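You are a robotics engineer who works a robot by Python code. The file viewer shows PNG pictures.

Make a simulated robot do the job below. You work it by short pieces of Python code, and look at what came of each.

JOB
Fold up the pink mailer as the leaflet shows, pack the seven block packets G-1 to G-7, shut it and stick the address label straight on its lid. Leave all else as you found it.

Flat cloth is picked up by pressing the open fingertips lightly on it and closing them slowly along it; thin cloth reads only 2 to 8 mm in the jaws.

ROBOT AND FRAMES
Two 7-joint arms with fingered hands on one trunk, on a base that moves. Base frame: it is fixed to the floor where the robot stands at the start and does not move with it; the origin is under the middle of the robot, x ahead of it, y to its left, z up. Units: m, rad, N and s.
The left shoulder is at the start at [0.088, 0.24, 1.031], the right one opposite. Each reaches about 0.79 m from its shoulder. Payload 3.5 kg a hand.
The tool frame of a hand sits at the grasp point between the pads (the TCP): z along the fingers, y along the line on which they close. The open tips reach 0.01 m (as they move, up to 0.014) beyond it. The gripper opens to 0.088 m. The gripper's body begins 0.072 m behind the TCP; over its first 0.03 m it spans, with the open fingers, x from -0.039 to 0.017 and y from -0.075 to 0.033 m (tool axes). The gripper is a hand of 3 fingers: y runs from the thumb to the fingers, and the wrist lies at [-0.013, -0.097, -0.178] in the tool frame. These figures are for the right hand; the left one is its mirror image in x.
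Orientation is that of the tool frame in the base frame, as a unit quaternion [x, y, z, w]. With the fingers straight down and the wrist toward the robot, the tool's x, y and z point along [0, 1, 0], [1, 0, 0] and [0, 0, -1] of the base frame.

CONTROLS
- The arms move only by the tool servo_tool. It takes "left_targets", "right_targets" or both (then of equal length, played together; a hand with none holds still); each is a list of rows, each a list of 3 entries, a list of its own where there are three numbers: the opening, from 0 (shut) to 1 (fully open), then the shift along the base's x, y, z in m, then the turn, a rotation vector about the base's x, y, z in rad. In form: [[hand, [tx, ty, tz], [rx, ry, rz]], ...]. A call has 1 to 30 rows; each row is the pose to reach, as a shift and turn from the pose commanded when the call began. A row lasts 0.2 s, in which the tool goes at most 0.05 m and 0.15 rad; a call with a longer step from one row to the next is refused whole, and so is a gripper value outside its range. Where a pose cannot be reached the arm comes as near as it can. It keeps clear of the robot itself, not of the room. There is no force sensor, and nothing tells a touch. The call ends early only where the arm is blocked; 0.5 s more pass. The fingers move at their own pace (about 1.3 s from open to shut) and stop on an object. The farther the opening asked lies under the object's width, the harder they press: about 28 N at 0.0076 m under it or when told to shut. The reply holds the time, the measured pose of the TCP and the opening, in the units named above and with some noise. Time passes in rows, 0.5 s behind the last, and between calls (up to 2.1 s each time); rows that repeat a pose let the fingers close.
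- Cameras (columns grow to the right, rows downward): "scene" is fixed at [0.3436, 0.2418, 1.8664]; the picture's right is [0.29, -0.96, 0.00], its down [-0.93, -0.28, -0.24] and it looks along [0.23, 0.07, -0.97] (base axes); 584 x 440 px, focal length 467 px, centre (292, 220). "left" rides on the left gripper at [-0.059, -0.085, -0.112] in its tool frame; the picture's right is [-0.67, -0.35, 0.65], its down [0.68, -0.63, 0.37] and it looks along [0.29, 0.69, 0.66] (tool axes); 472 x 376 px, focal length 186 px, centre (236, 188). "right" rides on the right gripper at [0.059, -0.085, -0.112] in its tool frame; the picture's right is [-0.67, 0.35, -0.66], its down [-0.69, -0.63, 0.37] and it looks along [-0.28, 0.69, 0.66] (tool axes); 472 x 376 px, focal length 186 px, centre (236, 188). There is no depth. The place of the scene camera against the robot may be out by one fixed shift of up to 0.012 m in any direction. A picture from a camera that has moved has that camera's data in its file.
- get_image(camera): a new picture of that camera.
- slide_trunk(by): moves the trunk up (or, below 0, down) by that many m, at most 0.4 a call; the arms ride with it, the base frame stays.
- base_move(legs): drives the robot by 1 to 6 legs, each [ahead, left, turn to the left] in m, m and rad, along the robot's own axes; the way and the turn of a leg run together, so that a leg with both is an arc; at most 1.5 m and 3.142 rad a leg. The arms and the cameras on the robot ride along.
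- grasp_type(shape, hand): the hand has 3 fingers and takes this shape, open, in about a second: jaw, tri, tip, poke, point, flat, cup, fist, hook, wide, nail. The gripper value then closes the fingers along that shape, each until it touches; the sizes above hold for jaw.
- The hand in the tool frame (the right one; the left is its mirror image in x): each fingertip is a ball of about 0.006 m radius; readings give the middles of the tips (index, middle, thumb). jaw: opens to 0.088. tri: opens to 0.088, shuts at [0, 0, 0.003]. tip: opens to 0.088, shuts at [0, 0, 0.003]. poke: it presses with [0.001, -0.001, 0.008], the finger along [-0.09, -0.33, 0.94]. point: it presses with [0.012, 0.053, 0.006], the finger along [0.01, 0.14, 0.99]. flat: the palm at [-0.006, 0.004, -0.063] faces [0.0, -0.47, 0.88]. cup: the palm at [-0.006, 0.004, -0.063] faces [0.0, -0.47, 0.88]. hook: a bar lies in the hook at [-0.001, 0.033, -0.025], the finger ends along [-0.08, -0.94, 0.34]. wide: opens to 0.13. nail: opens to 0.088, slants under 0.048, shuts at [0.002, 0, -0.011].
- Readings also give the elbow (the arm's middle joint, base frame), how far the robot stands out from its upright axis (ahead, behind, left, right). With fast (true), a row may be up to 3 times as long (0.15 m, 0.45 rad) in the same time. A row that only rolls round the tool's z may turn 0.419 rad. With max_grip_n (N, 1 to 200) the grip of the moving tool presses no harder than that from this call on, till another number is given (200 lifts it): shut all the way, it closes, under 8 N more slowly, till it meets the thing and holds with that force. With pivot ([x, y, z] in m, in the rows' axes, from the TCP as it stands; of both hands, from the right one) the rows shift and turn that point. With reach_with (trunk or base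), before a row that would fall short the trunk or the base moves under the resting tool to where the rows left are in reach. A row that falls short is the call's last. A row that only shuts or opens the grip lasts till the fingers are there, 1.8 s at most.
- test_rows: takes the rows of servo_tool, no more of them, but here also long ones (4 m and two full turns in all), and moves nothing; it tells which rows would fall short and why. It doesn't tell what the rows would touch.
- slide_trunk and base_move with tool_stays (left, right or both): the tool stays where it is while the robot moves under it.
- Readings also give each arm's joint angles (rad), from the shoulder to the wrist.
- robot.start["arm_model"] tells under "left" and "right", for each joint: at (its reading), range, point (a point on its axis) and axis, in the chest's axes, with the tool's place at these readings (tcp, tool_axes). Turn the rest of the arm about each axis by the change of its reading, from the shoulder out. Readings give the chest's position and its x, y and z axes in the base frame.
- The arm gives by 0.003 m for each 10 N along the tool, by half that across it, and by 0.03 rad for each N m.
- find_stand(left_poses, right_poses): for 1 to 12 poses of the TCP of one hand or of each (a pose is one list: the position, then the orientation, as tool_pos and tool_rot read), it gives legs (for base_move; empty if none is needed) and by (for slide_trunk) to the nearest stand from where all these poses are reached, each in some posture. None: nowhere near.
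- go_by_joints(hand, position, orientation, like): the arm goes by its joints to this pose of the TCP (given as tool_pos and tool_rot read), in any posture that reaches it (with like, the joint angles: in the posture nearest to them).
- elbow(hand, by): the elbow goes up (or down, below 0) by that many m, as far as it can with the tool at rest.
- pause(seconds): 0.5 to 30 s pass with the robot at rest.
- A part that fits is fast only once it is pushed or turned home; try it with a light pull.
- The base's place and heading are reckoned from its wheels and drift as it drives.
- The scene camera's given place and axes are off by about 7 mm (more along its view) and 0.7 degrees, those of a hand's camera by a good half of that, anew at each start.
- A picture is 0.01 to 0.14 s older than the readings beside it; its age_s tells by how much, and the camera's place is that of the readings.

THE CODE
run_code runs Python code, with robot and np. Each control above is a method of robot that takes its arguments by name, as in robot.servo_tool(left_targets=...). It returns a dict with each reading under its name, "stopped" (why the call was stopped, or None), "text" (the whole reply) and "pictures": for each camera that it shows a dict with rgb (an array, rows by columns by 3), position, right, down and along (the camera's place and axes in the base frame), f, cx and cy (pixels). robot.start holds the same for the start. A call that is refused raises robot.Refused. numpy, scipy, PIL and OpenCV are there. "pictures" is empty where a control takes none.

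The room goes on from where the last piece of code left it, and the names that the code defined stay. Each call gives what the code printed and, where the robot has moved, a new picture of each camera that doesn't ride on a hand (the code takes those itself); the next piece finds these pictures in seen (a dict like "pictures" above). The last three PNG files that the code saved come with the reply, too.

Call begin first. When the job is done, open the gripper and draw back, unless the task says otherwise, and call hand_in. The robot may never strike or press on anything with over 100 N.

Request:
begin()

```text
The code runs in /workdir/runs/start0.
time_s: 0.0
left_tool_pos: [0.3675, 0.4242, 1.011]
left_tool_rot: [0.708, 0.707, 0.001, 0.001]
left_grip_width: 0.0876
left_shape: jaw
left_fingertips: [[-0.005, 0.0494, 0.0021], [0.0084, 0.0497, 0.0032], [0.0002, -0.0499, 0.0009]]
left_joint angles: [-0.316, 1.426, 1.283, 2.232, 2.262, -1.943, 1.114]
left_elbow: [0.0585, 0.543, 1.0256]
right_tool_pos: [0.3414, 0.0324, 0.9982]
right_tool_rot: [0.707, 0.707, -0.001, 0.0]
right_grip_width: 0.0874
right_shape: jaw
right_fingertips: [[0.0047, 0.049, 0.0017], [-0.0083, 0.0502, 0.0026], [-0.0001, -0.0499, 0.0014]]
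right_joint angles: [2.449, 0.653, -1.293, 2.253, -2.196, 2.016, -1.674]
right_elbow: [0.355, -0.2374, 1.2355]
trunk travel left (down, up): [-0.124, 0.33]
robot x, y, heading: [-0.0003, 0.002, 0.0]
stands out: [0.438, 0.238, 0.607, 0.304]
chest position: [0.059, 0.0017, 1.0386]
chest axes: [[0.9585, -0.0005, -0.2851], [0.0, 1.0, -0.0017], [0.2851, 0.0017, 0.9585]]
at 0 s; pictures: scene
```

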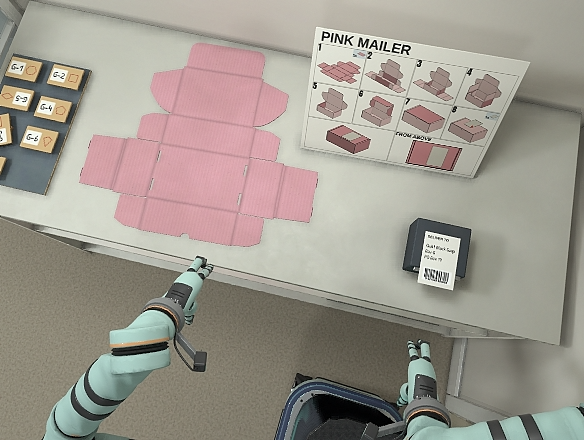

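```python
import numpy as np, cv2
from PIL import Image
print(robot.start.keys())
for k,v in robot.start.items():
    if k not in('pictures','text'): print(k, v)
p=robot.start['pictures']['scene']
print({k:v for k,v in p.items() if k!='rgb'})
im=p['rgb']
Image.fromarray(im).crop((290,15,540,190)).resize((1500,1050),Image.LANCZOS).save('leaf.png')
Image.fromarray(im).crop((0,20,330,270)).resize((1320,1000),Image.LANCZOS).save('mail.png')
```

```text
dict_keys(['stopped', 'text', 'time_s', 'left_tool_pos', 'left_tool_rot', 'left_grip_width', 'left_shape', 'left_fingertips', 'left_joint angles', 'left_elbow', 'right_tool_pos', 'right_tool_rot', 'right_grip_width', 'right_shape', 'right_fingertips', 'right_joint angles', 'right_elbow', 'trunk travel left (down, up)', 'robot x, y, heading', 'stands out', 'chest position', 'chest axes', 'pictures', 'arm_model'])
stopped None
time_s 0.0
left_tool_pos [0.3675, 0.4242, 1.011]
left_tool_rot [0.708, 0.707, 0.001, 0.001]
left_grip_width 0.0876
left_shape jaw
left_fingertips [[-0.005, 0.0494, 0.0021], [0.0084, 0.0497, 0.0032], [0.0002, -0.0499, 0.0009]]
left_joint angles [-0.316, 1.426, 1.283, 2.232, 2.262, -1.943, 1.114]
left_elbow [0.0585, 0.543, 1.0256]
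right_tool_pos [0.3414, 0.0324, 0.9982]
right_tool_rot [0.707, 0.707, -0.001, 0.0]
right_grip_width 0.0874
right_shape jaw
right_fingertips [[0.0047, 0.049, 0.0017], [-0.0083, 0.0502, 0.0026], [-0.0001, -0.0499, 0.0014]]
right_joint angles [2.449, 0.653, -1.293, 2.253, -2.196, 2.016, -1.674]
right_elbow [0.355, -0.2374, 1.2355]
trunk travel left (down, up) [-0.124, 0.33]
robot x, y, heading [-0.0003, 0.002, 0.0]
stands out [0.438, 0.238, 0.607, 0.304]
chest position [0.059, 0.0017, 1.0386]
chest axes [[0.9585, -0.0005, -0.2851], [0.0, 1.0, -0.0017], [0.2851, 0.0017, 0.9585]]
arm_model {'left': {'at': [-0.31643, 1.42593, 1.28317, 2.23193, 2.26282, -1.9422, 1.11282], 'range': [[-1.15192, 2.96706], [-0.40143, 2.56563], [-2.56563, 2.56563], [0.03491, 2.51327], [-2.86234, 2.86234], [-2.86234, 2.86234], [-3.00197, 3.00197]], 'point': [[0.0366, 0.1712, 0.0008], [0.0303, 0.2383, 0.0019], [0.0182, 0.3272, -0.0092], [0.0055, 0.5395, -0.0113], [0.0582, 0.5225, 0.0671], [0.1565, 0.4322, 0.2084], [0.2009, 0.4323, 0.1759]], 'axis': [[0.0014, -0.9548, -0.2971], [0.9512, 0.0929, -0.2943], [0.134, -0.9834, 0.1227], [0.8332, 0.0448, -0.5511], [-0.5057, 0.4648, -0.7268], [-0.8624, -0.3819, -0.3323], [-0.8069, -0.0016, 0.5907]], 'slides': [False, False, False, False, False, False, False], 'tcp': [0.3006, 0.4199, 0.0661], 'tool_axes': [[0.0001, 1.0, 0.0028], [0.9574, -0.0009, 0.2889], [0.2889, 0.0026, -0.9573]]}, 'right': {'at': [2.44817, 0.65345, -1.29277, 2.25392, -2.19528, 2.01498, -1.67412], 'range': [[-1.15192, 2.96706], [-0.40143, 2.56563], [-2.56563, 2.56563], [0.03491, 2.51327], [-2.86234, 2.86234], [-2.86234, 2.86234], [-3.00197, 3.00197]], 'point': [[0.0367, -0.1748, 0.0002], [0.0494, -0.2318, 0.0338], [0.1034, -0.2425, 0.1055], [0.2293, -0.2389, 0.277], [0.2082, -0.1465, 0.2621],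 [0.1351, 0.0171, 0.1869], [0.1793, 0.0173, 0.1543]], 'axis': [[-0.0004, -0.9558, 0.2939], [0.771, -0.1875, -0.6086], [0.5973, -0.1185, 0.7932], [-0.802, -0.0874, 0.5909], [-0.3765, 0.842, -0.3865], [-0.108, 0.0914, -0.9899], [0.8053, 0.0023, -0.5929]], 'slides': [False, False, False, False, False, False, False], 'tcp': [0.2788, 0.0303, 0.0443], 'tool_axes': [[-0.0012, 1.0, 0.0023], [0.9581, 0.0005, 0.2863], [0.2863, 0.0025, -0.9581]]}}
{'position': array([0.3436, 0.2418, 1.8664]), 'right': array([ 0.2923, -0.9563,  0.    ]), 'down': array([-0.9285, -0.2838, -0.2395]), 'along': array([ 0.2291,  0.07  , -0.9709]), 'f': 467.4, 'cx': 292.0, 'cy': 220.0, 'age_s': 0.111}
at 0 s; pictures: leaf.png, mail.png
```

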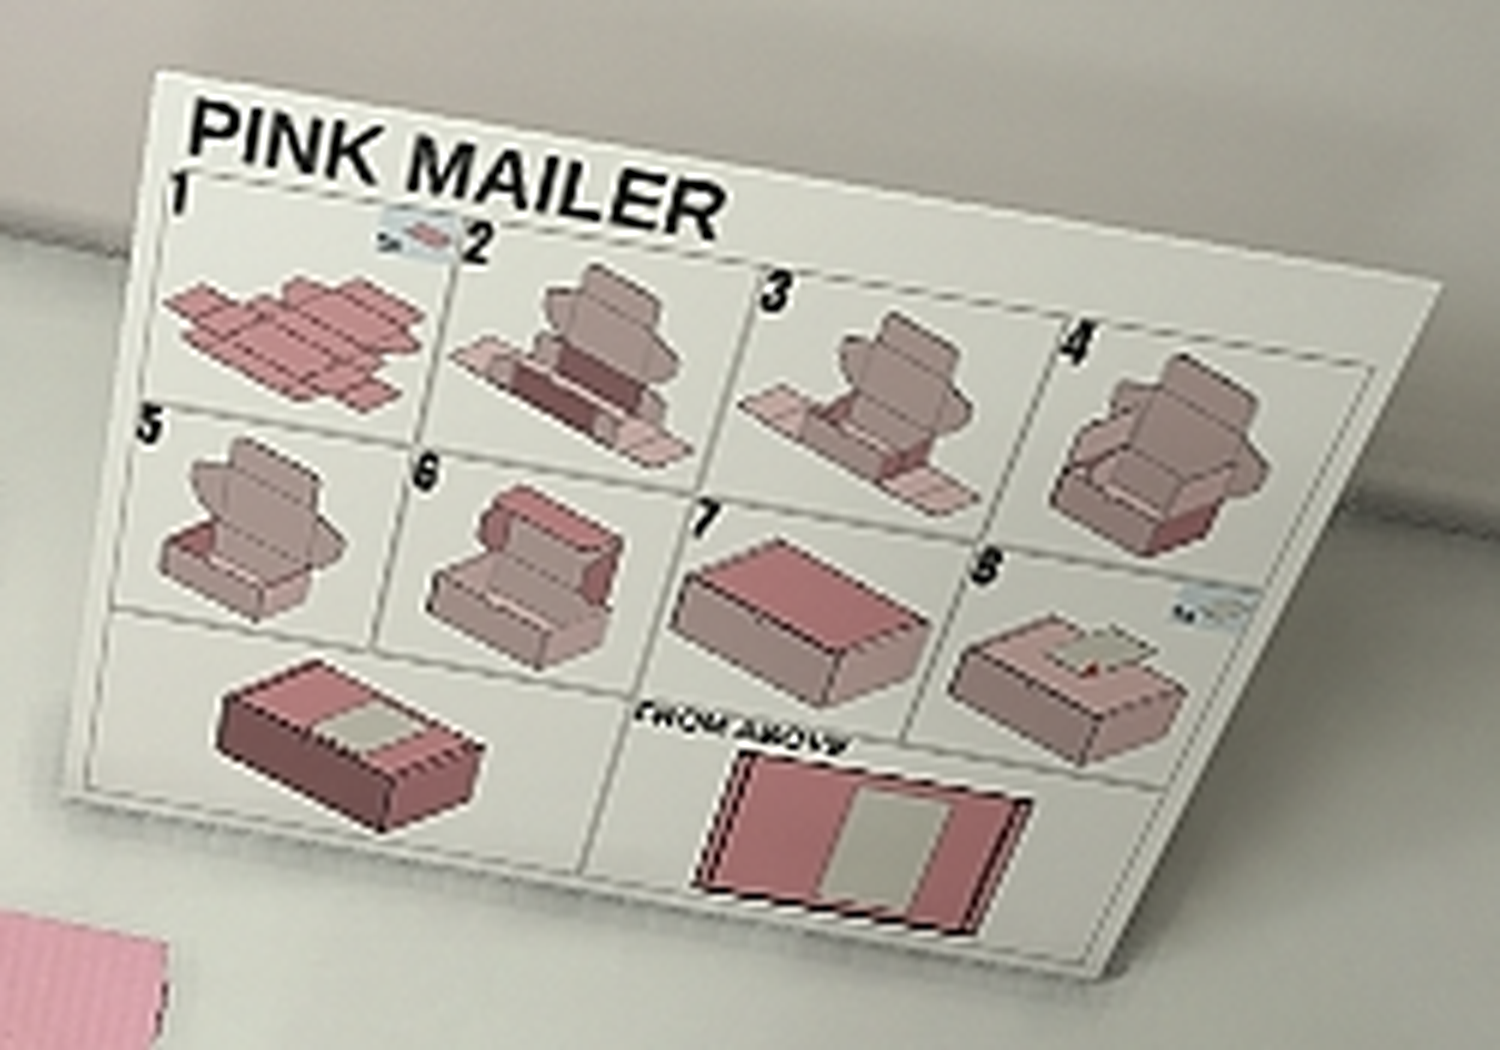

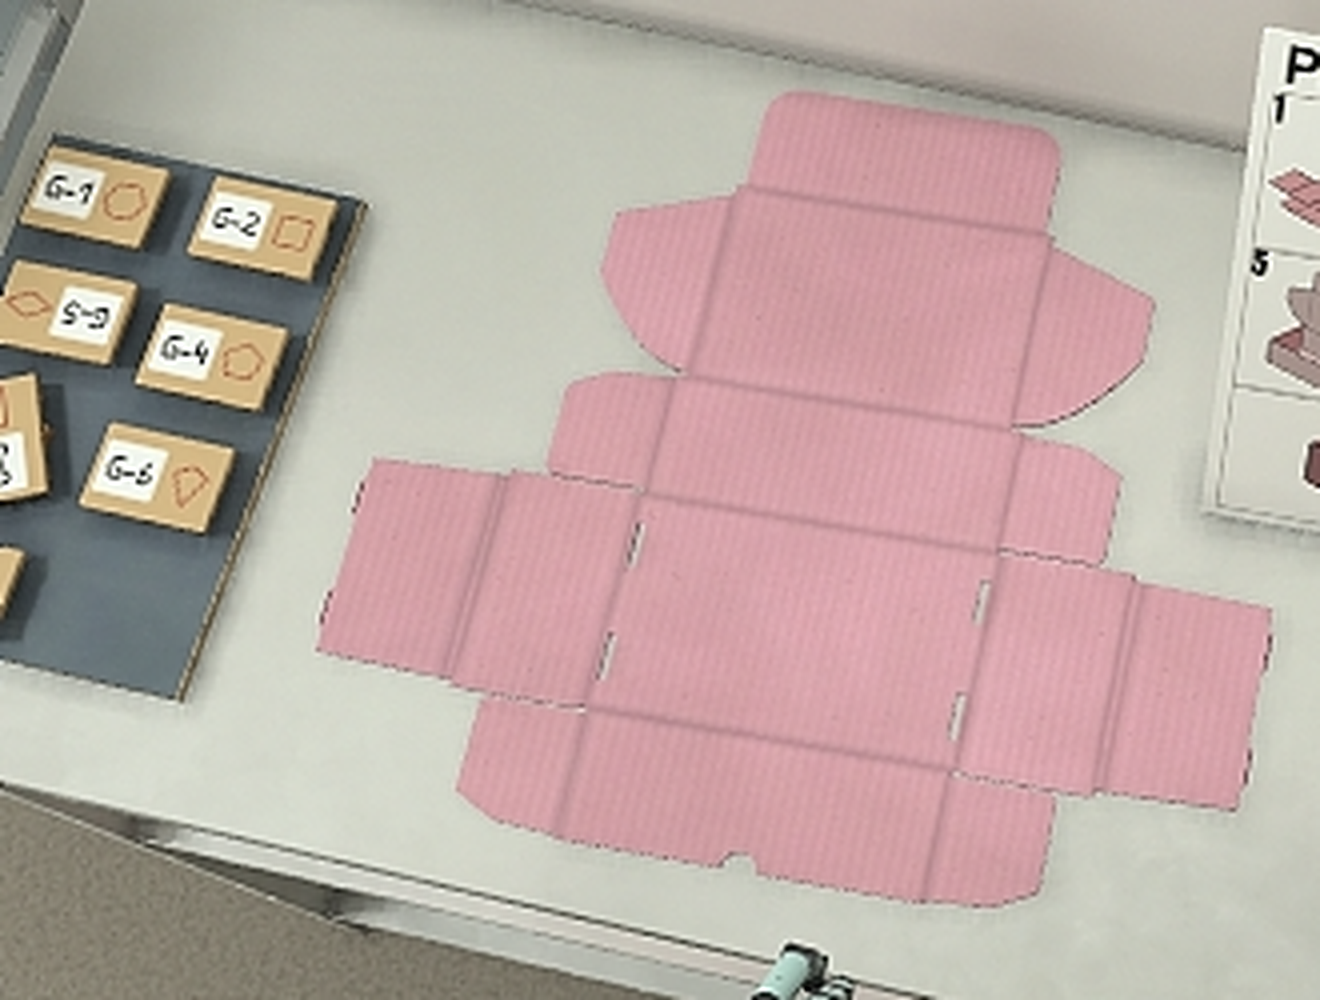

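```python
from scipy.spatial.transform import Rotation as Rot
def ray(p,u,v):
    d=np.array(p['along'])+np.array(p['right'])*(u-p['cx'])/p['f']+np.array(p['down'])*(v-p['cy'])/p['f']
    return np.array(p['position']),d/np.linalg.norm(d)
def onz(p,u,v,z):
    o,d=ray(p,u,v); return o+d*(z-o[2])/d[2]
def proj(p,X):
    X=np.asarray(X,float)-np.array(p['position'])
    z=X@np.array(p['along'])
    return np.stack([p['cx']+p['f']*(X@np.array(p['right']))/z,p['cy']+p['f']*(X@np.array(p['down']))/z],-1)
def tri(obs):
    A=np.zeros((3,3));b=np.zeros(3)
    for p,u,v in obs:
        o,d=ray(p,u,v);M=np.eye(3)-np.outer(d,d);A+=M;b+=M@o
    X=np.linalg.solve(A,b)
    return X,[np.round(proj(p,X)-[u,v],1) for p,u,v in obs]
def save(p,name,crop=None,s=3):
    im=Image.fromarray(p['rgb'])
    if crop: im=im.crop(crop)
    im.resize((int(im.width*s),int(im.height*s)),Image.LANCZOS).save(name)
def snap(c):
    return robot.get_image(camera=c)['pictures'][c]
S0=robot.start['pictures']['scene']
L0=snap('left');R0=snap('right')
save(L0,'l.png',s=2.5);save(R0,'r.png',s=2.5)
for p in (L0,R0): print({k:v for k,v in p.items() if k!='rgb'})
```

```text
{'position': array([0.2829, 0.3639, 1.1239]), 'right': array([-0.3489, -0.6687, -0.6567]), 'down': array([-0.6282,  0.6868, -0.3656]), 'along': array([ 0.6955,  0.285 , -0.6596]), 'f': 185.9, 'cx': 236.0, 'cy': 188.0, 'age_s': 0.122}
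{'position': array([0.2566, 0.0931, 1.1111]), 'right': array([ 0.3497, -0.6686,  0.6562]), 'down': array([-0.6295, -0.6865, -0.3639]), 'along': array([ 0.6938, -0.2858, -0.661 ]), 'f': 185.9, 'cx': 236.0, 'cy': 188.0, 'age_s': 0.092}
at 0 s; pictures: l.png, r.png
```

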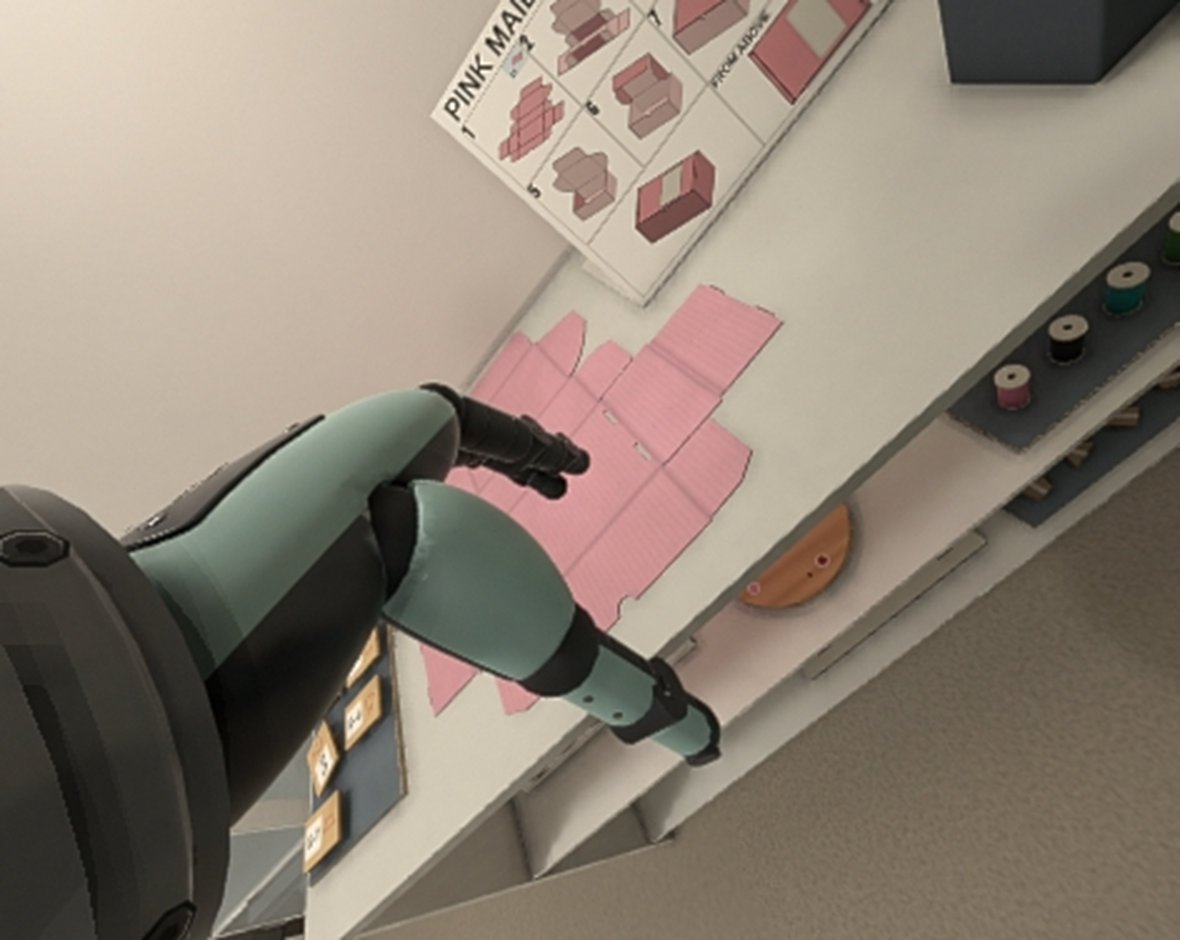

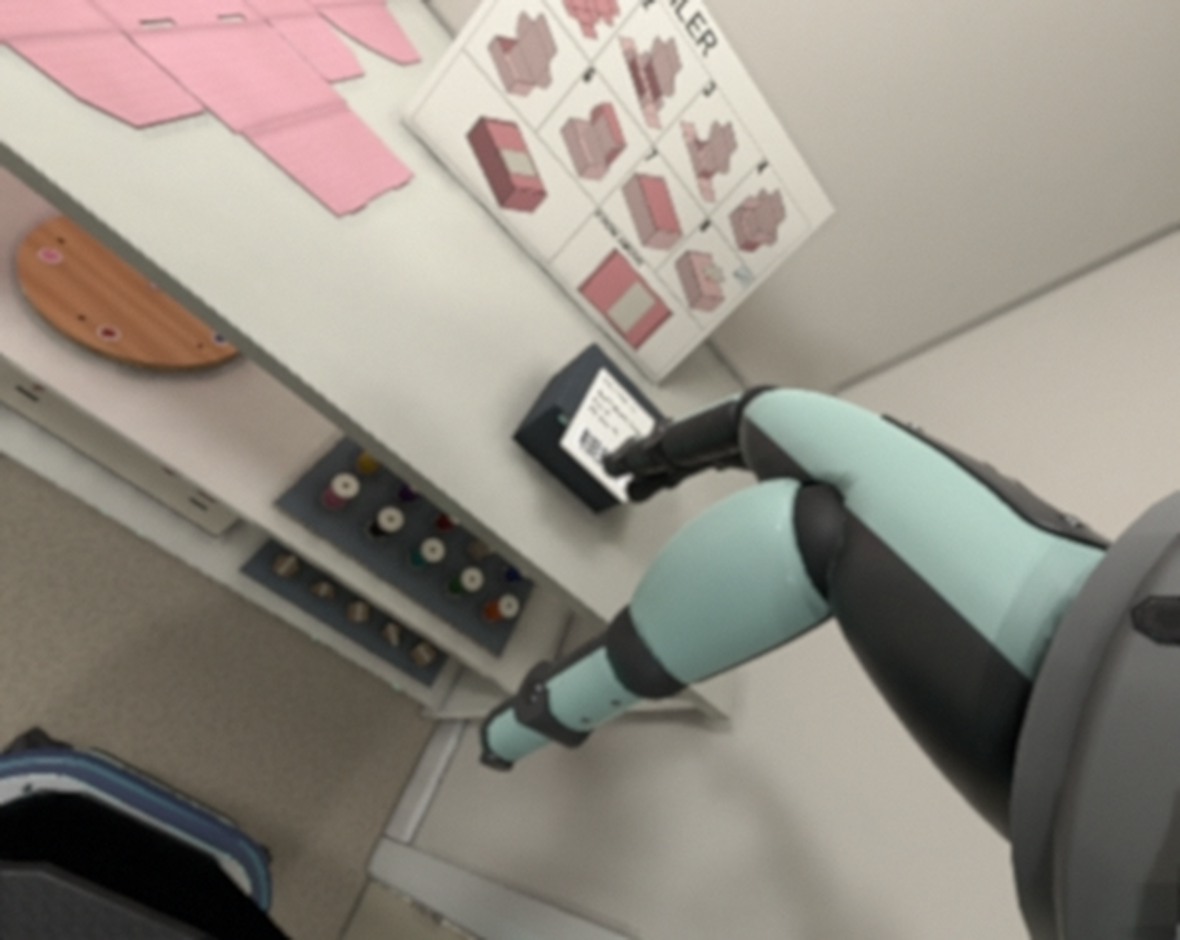

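```python
print(tri([(S0,318,172),(L0,280,114),(R0,412/2.5,176/2.5)]))
print(tri([(S0,309.25,222.5),(L0,313.2,128.8),(R0,340/2.5,215/2.5)]))
print(tri([(L0,280,114),(R0,412/2.5,176/2.5)]))
print(tri([(L0,313.2,128.8),(R0,340/2.5,215/2.5)]))
print(tri([(S0,1040/4,20+888/4),(L0,751/2.5,452/2.5),(R0,138/2.5,126/2.5)]))
print(tri([(L0,751/2.5,452/2.5),(R0,138/2.5,126/2.5)]))
```

```text
(array([0.73436141, 0.29204473, 0.77363728]), [array([0.8, 1.3]), array([-1.3,  1.4]), array([1.2, 0.1])])
(array([0.60479277, 0.27675272, 0.77727488]), [array([0.7, 1. ]), array([-1.7,  0.4]), array([0.1, 0.5])])
(array([0.72219054, 0.28922019, 0.7813308 ]), [array([0.3, 0.4]), array([ 0.4, -0.4])])
(array([0.5991002 , 0.27495096, 0.78186155]), [array([-0.3, -0.4]), array([-0.4,  0.3])])
(array([0.52523741, 0.37683223, 0.77393069]), [array([0., 1.]), array([-1.4,  0.1]), array([1.2, 1. ])])
(array([0.52033287, 0.3744207 , 0.7788422 ]), [array([-0.2, -0.2]), array([-0.3,  0.1])])
at 0 s; pictures: none, as the robot has not moved
```

```python
def rect(p,z,x0,x1,y0,y1,ppm=1500,grid=0.05,name=None,interp=cv2.INTER_CUBIC):
    # image: up = +x, left = +y
    H=int((x1-x0)*ppm);W=int((y1-y0)*ppm)
    xs=x1-(np.arange(H)+.5)/ppm; ys=y1-(np.arange(W)+.5)/ppm
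    X=np.stack(list(np.meshgrid(xs,ys,indexing='ij'))+[np.full((H,W),z)],-1)
    uv=proj(p,X).astype(np.float32)
    out=cv2.remap(p['rgb'],uv[...,0]-.5,uv[...,1]-.5,interp)
    if grid:
        for x in np.arange(np.ceil(x0/grid)*grid,x1,grid):
            r=int((x1-x)*ppm); cv2.line(out,(0,r),(12,r),(0,0,255),1); cv2.putText(out,'%.2f'%x,(14,r+4),0,.45,(0,0,255),1)
            for y in np.arange(np.ceil(y0/grid)*grid,y1,grid):
                c=int((y1-y)*ppm); cv2.drawMarker(out,(c,r),(0,0,255),cv2.MARKER_CROSS,5,1)
        for y in np.arange(np.ceil(y0/grid)*grid,y1,grid):
            c=int((y1-y)*ppm); cv2.putText(out,'%.2f'%y,(c-16,14),0,.45,(0,0,255),1)
    if name: Image.fromarray(out).save(name)
    return out
rect(S0,0.777,0.3,1.25,-0.45,1.2,ppm=900,grid=0.1,name='a.png');
rect(S0,0.777,0.45,1.15,0.22,0.92,ppm=2000,grid=0.05,name='b.png');
```

```text
at 0 s; pictures: a.png, b.png
```

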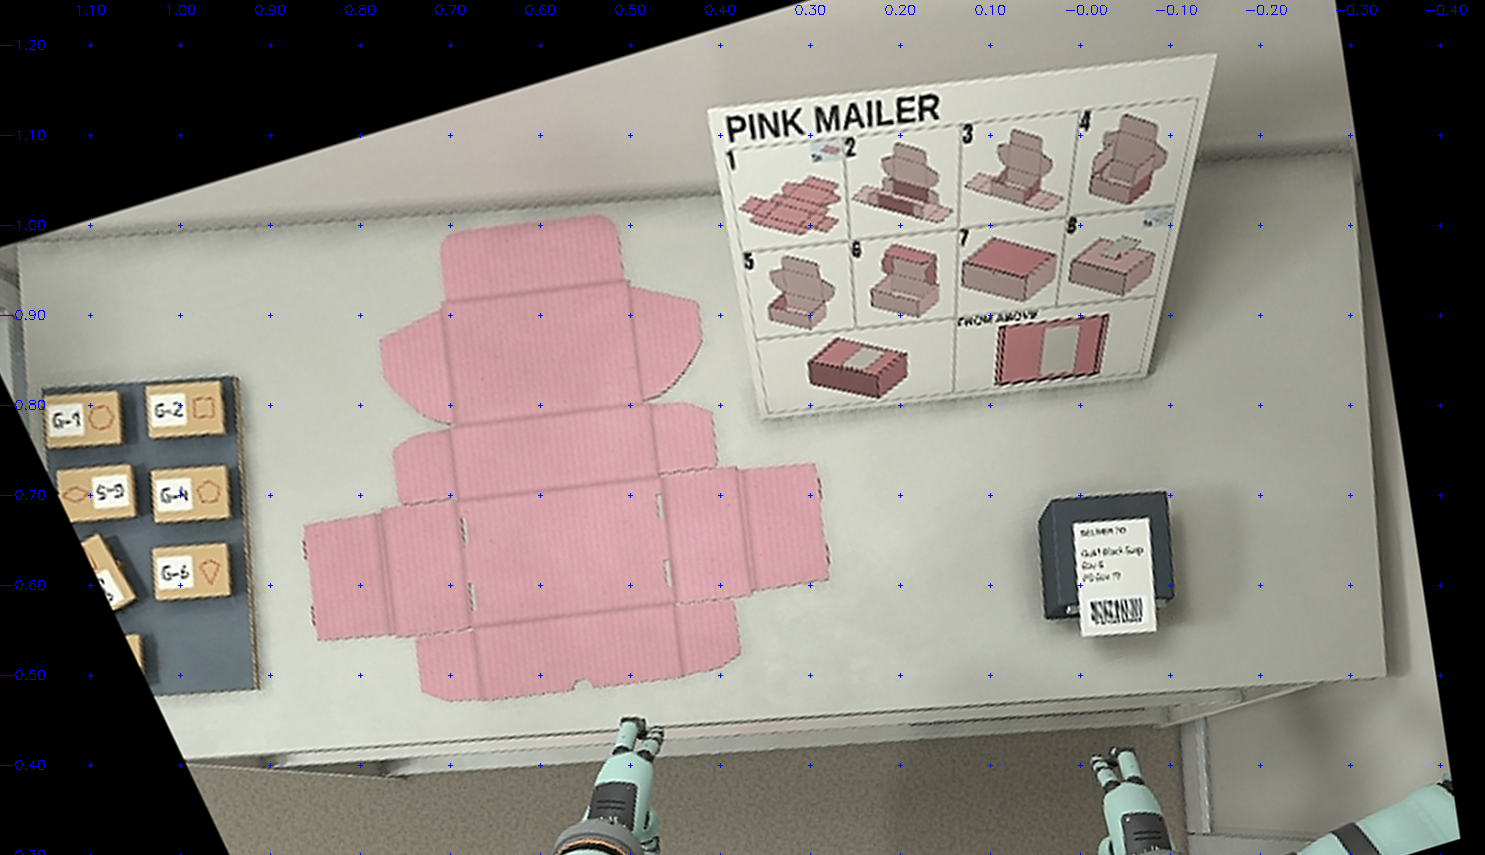

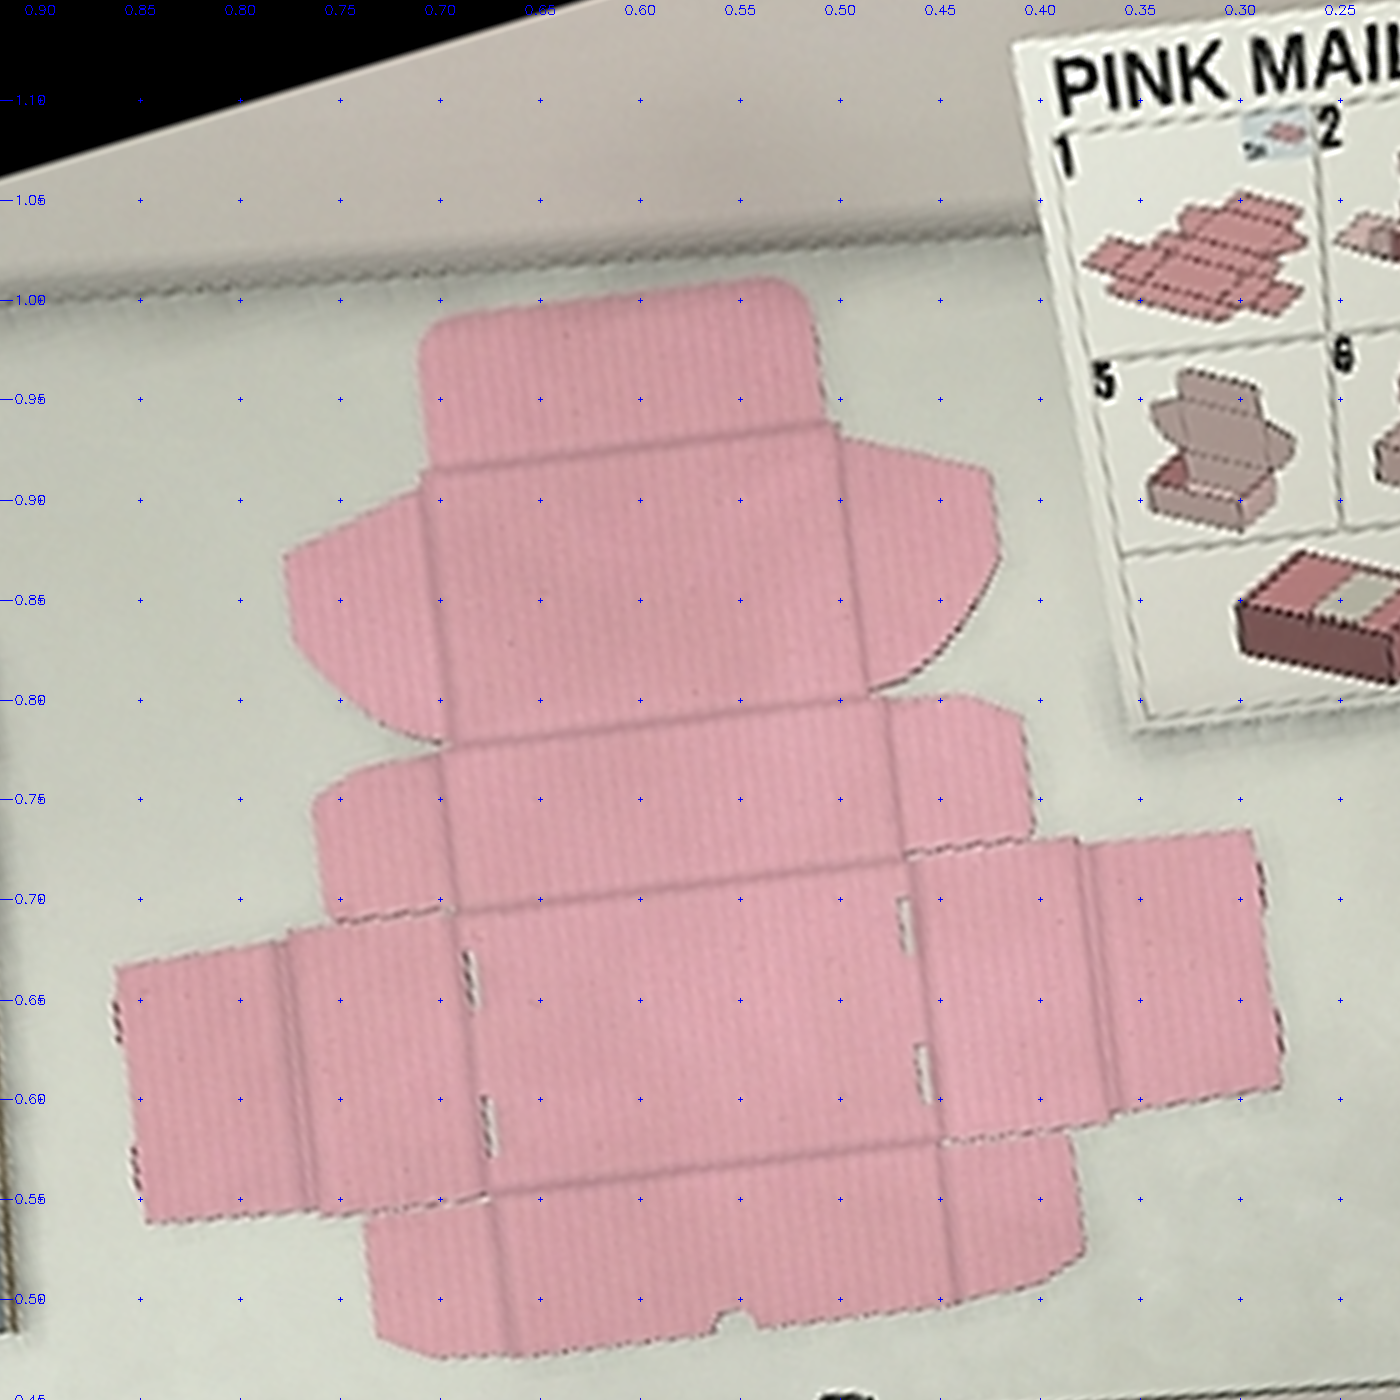

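```python
for z in (0.15,0.25,0.35): print(z,onz(S0,297,378,z),onz(S0,398,405,z))
r=robot.pause(seconds=0.5); print(r['text'])
print([m for m in dir(robot) if not m.startswith('_')])
```

```text
0.15 [0.21037621 0.18278553 0.15      ] [ 0.22744943 -0.17567459  0.15      ]
0.25 [0.21813803 0.1862238  0.25      ] [ 0.23421654 -0.15135191  0.25      ]
0.35 [0.22589984 0.18966207 0.35      ] [ 0.24098364 -0.12702922  0.35      ]
time_s: 0.5
left_tool_pos: [0.3686, 0.4231, 1.0123]
left_tool_rot: [0.707, 0.707, -0.001, 0.001]
left_grip_width: 0.0876
left_shape: jaw
left_fingertips: [[-0.005, 0.0494, 0.0021], [0.0084, 0.0497, 0.0032], [0.0002, -0.0499, 0.0009]]
left_joint angles: [-0.316, 1.428, 1.281, 2.231, 2.262, -1.941, 1.114]
left_elbow: [0.0605, 0.5419, 1.023]
right_tool_pos: [0.3419, 0.0321, 0.9978]
right_tool_rot: [0.707, 0.707, -0.002, 0.0]
right_grip_width: 0.0874
right_shape: jaw
right_fingertips: [[0.0047, 0.049, 0.0017], [-0.0083, 0.0502, 0.0026], [-0.0001, -0.0499, 0.0014]]
right_joint angles: [2.447, 0.654, -1.293, 2.253, -2.196, 2.014, -1.676]
right_elbow: [0.355, -0.2374, 1.2355]
trunk travel left (down, up): [-0.124, 0.33]
robot x, y, heading: [-0.0003, 0.002, 0.0]
stands out: [0.439, 0.238, 0.607, 0.304]
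chest position: [0.0591, 0.0017, 1.0386]
chest axes: [[0.9585, -0.0005, -0.2851], [0.0, 1.0, -0.0017], [0.2851, 0.0016, 0.9585]]
['Refused', 'start']
at 1 s; pictures: scene
```

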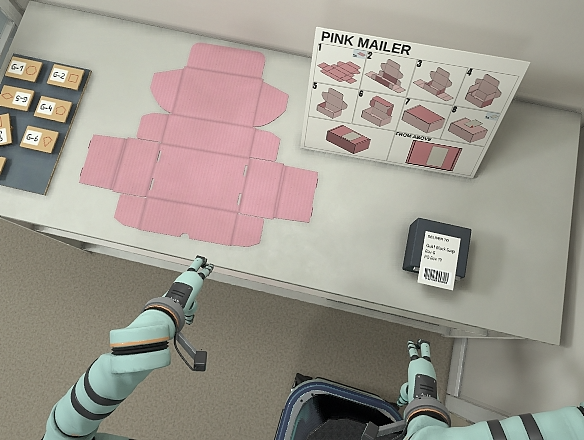

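```python
import copy
ST={}
CMD={}
def upd(r):
    global LAST
    LAST=r
    for h in('left','right'):
        if h+'_tool_pos' in r:
            ST[h]=(np.array(r[h+'_tool_pos']),Rot.from_quat(r[h+'_tool_rot']),r[h+'_grip_width'])
    return r
def meas(n=3):
    P={'left':[],'right':[]};Q={'left':[],'right':[]}
    for i in range(n):
        r=upd(robot.pause(seconds=0.5))
        for h in P: P[h].append(ST[h][0]);Q[h].append(ST[h][1].as_quat())
    return {h:(np.mean(P[h],0),Rot.from_quat(Q[h]).mean()) for h in P}
def sync(hands=('left','right'),n=3):
    m=meas(n)
    for h in hands:
        g=CMD[h][2] if h in CMD else 1.0
        CMD[h]=[m[h][0],m[h][1],g]
def interp(start,wps,v=0.04,w=0.13):
    # wps: list of (pos,rot,grip[,n]) ; None keeps
    rows=[];p0,r0,g0=start
    for wp in wps:
        p=p0 if wp[0] is None else np.array(wp[0],float)
        r=r0 if len(wp)<2 or wp[1] is None else wp[1]
        g=g0 if len(wp)<3 or wp[2] is None else wp[2]
        dr=(r*r0.inv()).as_rotvec()
        n=max(1,int(np.ceil(np.linalg.norm(p-p0)/v-1e-9)),int(np.ceil(np.linalg.norm(dr)/w-1e-9)))
        if len(wp)>3: n=max(n,wp[3])
        for i in range(1,n+1):
            t=i/n; rows.append([p0+(p-p0)*t,Rot.from_rotvec(dr*t)*r0,g0+(g-g0)*t])
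        p0,r0,g0=p,r,g
    return rows
def torows(h,rows):
    p0,r0,_=CMD[h]
    return [[float(np.clip(g,0,1)),[float(x) for x in p-p0],[float(x) for x in (r*r0.inv()).as_rotvec()]] for p,r,g in rows]
def play(Lr=None,Rr=None,quiet=False,**kw):
    n=max(len(Lr or []),len(Rr or []))
    D={}
    if Lr: D['left']=Lr+[Lr[-1]]*(n-len(Lr))
    if Rr: D['right']=Rr+[Rr[-1]]*(n-len(Rr))
    i=0
    while i<n:
        j=min(n,i+30)
        # keep the turn of one call under 3 rad
        while True:
            if all(max((x[1]*CMD[h][1].inv()).magnitude() for x in D[h][i:j])<2.9 for h in D): break
            j-=1
        args={h+'_targets':torows(h,D[h][i:j]) for h in D}
        r=upd(robot.servo_tool(**args,**kw))
        for h in D: CMD[h]=list(D[h][j-1])
        if r['stopped']:
            print('STOPPED:',r['stopped']); print(r['text'][:600]); sync(tuple(D)); return False
        i=j
    if not quiet: report(tuple(D))
    return True
def report(hs=('left','right')):
    for h in hs:
        print(h,'pos',np.round(ST[h][0],4),'err mm',np.round((ST[h][0]-CMD[h][0])*1000,1),'rot err',np.round((ST[h][1]*CMD[h][1].inv()).as_rotvec(),3),'w',ST[h][2])
def mv(L=None,R=None,v=0.04,w=0.13,**kw):
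    return play(interp(CMD['left'],L,v,w) if L else None, interp(CMD['right'],R,v,w) if R else None,**kw)
def test(L=None,R=None,v=0.15,w=0.4):
    args={}
    Lr=interp(CMD['left'],L,v,w) if L else None; Rr=interp(CMD['right'],R,v,w) if R else None
    n=max(len(Lr or []),len(Rr or []))
    if Lr: args['left_targets']=torows('left',Lr+[Lr[-1]]*(n-len(Lr)))
    if Rr: args['right_targets']=torows('right',Rr+[Rr[-1]]*(n-len(Rr)))
    r=robot.test_rows(**args); print(n,'rows:',r['text']); return r
DOWN=Rot.from_matrix(np.array([[0,1,0],[1,0,0],[0,0,-1]],float).T)
def Rz(a): return Rot.from_euler('z',a,degrees=True)
def Ry(a): return Rot.from_euler('y',a,degrees=True)
def Rx(a): return Rot.from_euler('x',a,degrees=True)
CAMOFF={'left':np.array([-0.059,-0.085,-0.112]),'right':np.array([0.059,-0.085,-0.112])}
CAMALONG={'left':np.array([0.29,0.69,0.66]),'right':np.array([-0.28,0.69,0.66])}
sync()
print(CMD)
r=upd(robot.base_move(legs=[[0.08,0.0,0.0]])); print(r['text'])
sync()
test(L=[([0.66,0.27,1.02],Rz(-35)*Ry(-15)*DOWN)])
```

```text
{'left': [array([0.3688, 0.4236, 1.013 ]), Rotation.from_matrix(array([[ 1.66533454e-16,  1.00000000e+00, -2.16840434e-19],
                            [ 9.99995999e-01, -1.66533454e-16, -2.82884865e-03],
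                            [-2.82884865e-03,  2.16840434e-19, -9.99995999e-01]])), 1.0], 'right': [array([0.3419, 0.0322, 0.9978]), Rotation.from_matrix(array([[-4.00119236e-06,  9.99995999e-01, -2.82884300e-03],
                            [ 9.99995999e-01, -4.00119235e-06, -2.82884300e-03],
                            [-2.82884300e-03, -2.82884300e-03, -9.99991998e-01]])), 1.0]}
time_s: 3.7
left_tool_pos: [0.448, 0.4232, 1.0117]
left_tool_rot: [0.708, 0.707, 0.0, 0.002]
left_grip_width: 0.0876
left_shape: jaw
left_fingertips: [[-0.005, 0.0494, 0.0021], [0.0084, 0.0497, 0.0032], [0.0002, -0.0499, 0.0009]]
left_joint angles: [-0.318, 1.426, 1.286, 2.232, 2.265, -1.944, 1.114]
left_elbow: [0.1392, 0.5393, 1.0242]
right_tool_pos: [0.4209, 0.0345, 0.9991]
right_tool_rot: [0.707, 0.707, -0.001, 0.0]
right_grip_width: 0.0875
right_shape: jaw
right_fingertips: [[0.0047, 0.049, 0.0017], [-0.0083, 0.0502, 0.0026], [-0.0001, -0.0499, 0.0014]]
right_joint angles: [2.449, 0.653, -1.293, 2.255, -2.194, 2.016, -1.674]
right_elbow: [0.4385, -0.2365, 1.2377]
trunk travel left (down, up): [-0.124, 0.33]
robot x, y, heading: [0.0758, -0.0035, 0.002]
stands out: [0.438, 0.238, 0.607, 0.304]
chest position: [0.1366, 0.0014, 1.0378]
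chest axes: [[0.9586, -0.001, -0.2848], [0.0005, 1.0, -0.0018], [0.2848, 0.0016, 0.9586]]
2 rows: every row is in reach
left fingertips at the last pose, as now bent (base frame): [[0.695, 0.238, 1.032], [0.704, 0.249, 1.031], [0.619, 0.297, 1.007]]
at 5 s; pictures: scene
```

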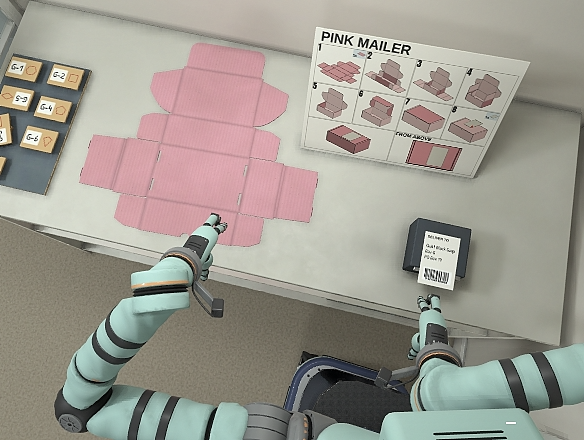

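```python
print(tri([(S0,315.5,27),(L0,432/2.5,117/2.5)]))
print(tri([(S0,530,62),(R0,834/2.5,210/2.5)]))
mv(L=[([0.70,0.30,0.98],Rz(-20)*Ry(-10)*DOWN)])
p=snap('left');save(p,'l.png',s=3)
```

```text
(array([0.93315698, 0.36590489, 1.04523982]), [array([3.1, 1.3]), array([-1.8,  1.8])])
(array([ 0.98266555, -0.05546554,  1.04429496]), [array([0.3, 0.1]), array([-0.2, -0.2])])
left pos [0.6996 0.3006 0.9807] err mm [-0.4  0.6  0.7] rot err [ 0.    -0.002 -0.001] w 0.0878
at 8 s; pictures: scene, l.png
```

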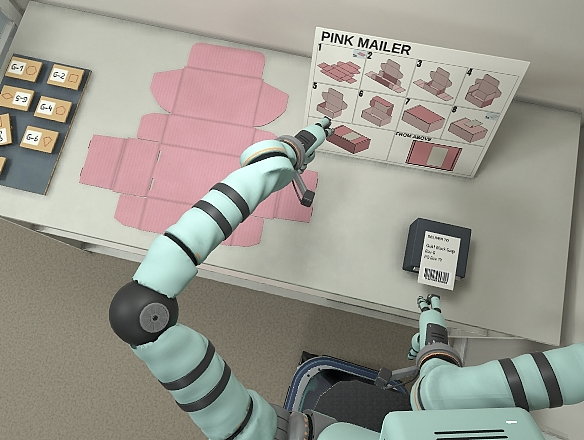

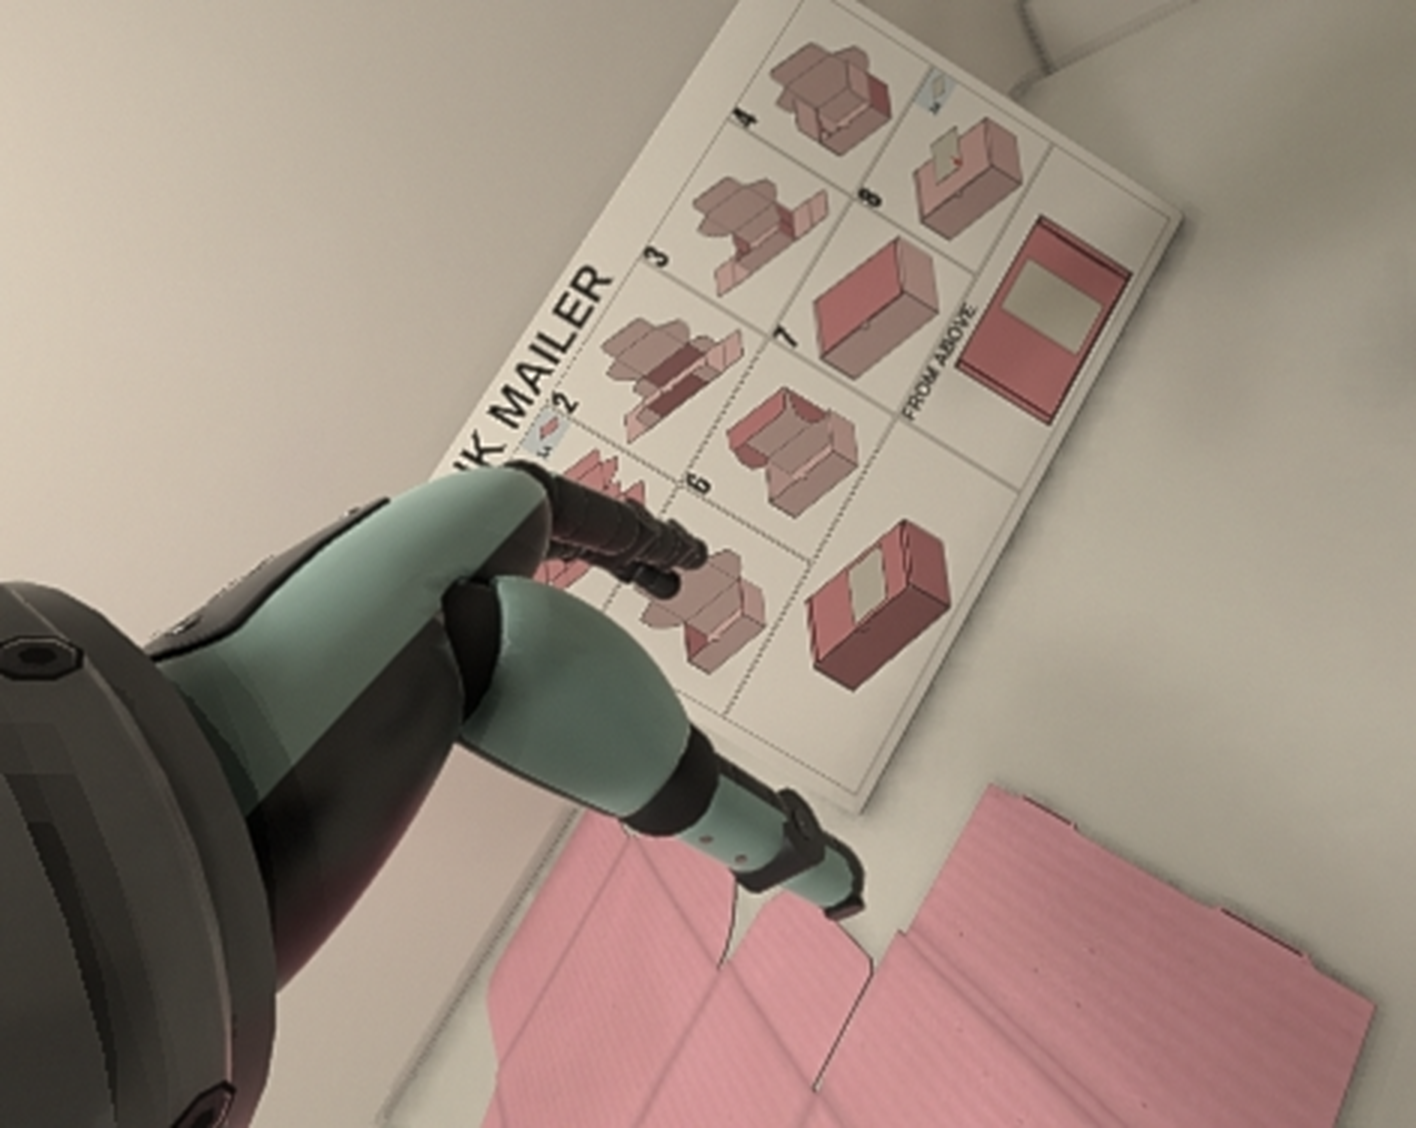

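```python
Lleaf=p
def planeview(p,O,U,V,W,H,name):
    uu,vv=np.meshgrid(np.linspace(0,1,W),np.linspace(0,1,H))
    X=np.array(O)+uu[...,None]*np.array(U)+vv[...,None]*np.array(V)
    uv=proj(p,X).astype(np.float32)
    out=cv2.remap(p['rgb'],uv[...,0]-.5,uv[...,1]-.5,cv2.INTER_CUBIC)
    Image.fromarray(out).save(name)
BL=onz(p,862/3,812/3,0.78);BR=onz(p,1184/3,217/3,0.78);print(BL,BR)
Vv=np.array([0.148,0.013,0.265])
planeview(p,BL+Vv,BR-BL,-Vv,1500,1060,'a.png')
mv(L=[([0.62,0.10,0.97],Rz(-10)*Ry(10)*DOWN)],R=[([0.40,-0.12,1.0],)])
p=snap('left');save(p,'l.png',s=3);Lprn=p
```

```text
[0.77355379 0.34680568 0.78      ] [ 0.81280394 -0.07282369  0.78      ]
left pos [0.6856 0.2669 0.9801] err mm [ 65.6 166.9  10.1] rot err [-0.07  -0.284 -0.143] w 0.0878
right pos [0.4191 0.0211 1.0007] err mm [ 19.1 141.1   0.7] rot err [-0. -0. -0.] w 0.0875
at 9 s; pictures: scene, a.png, l.png
```

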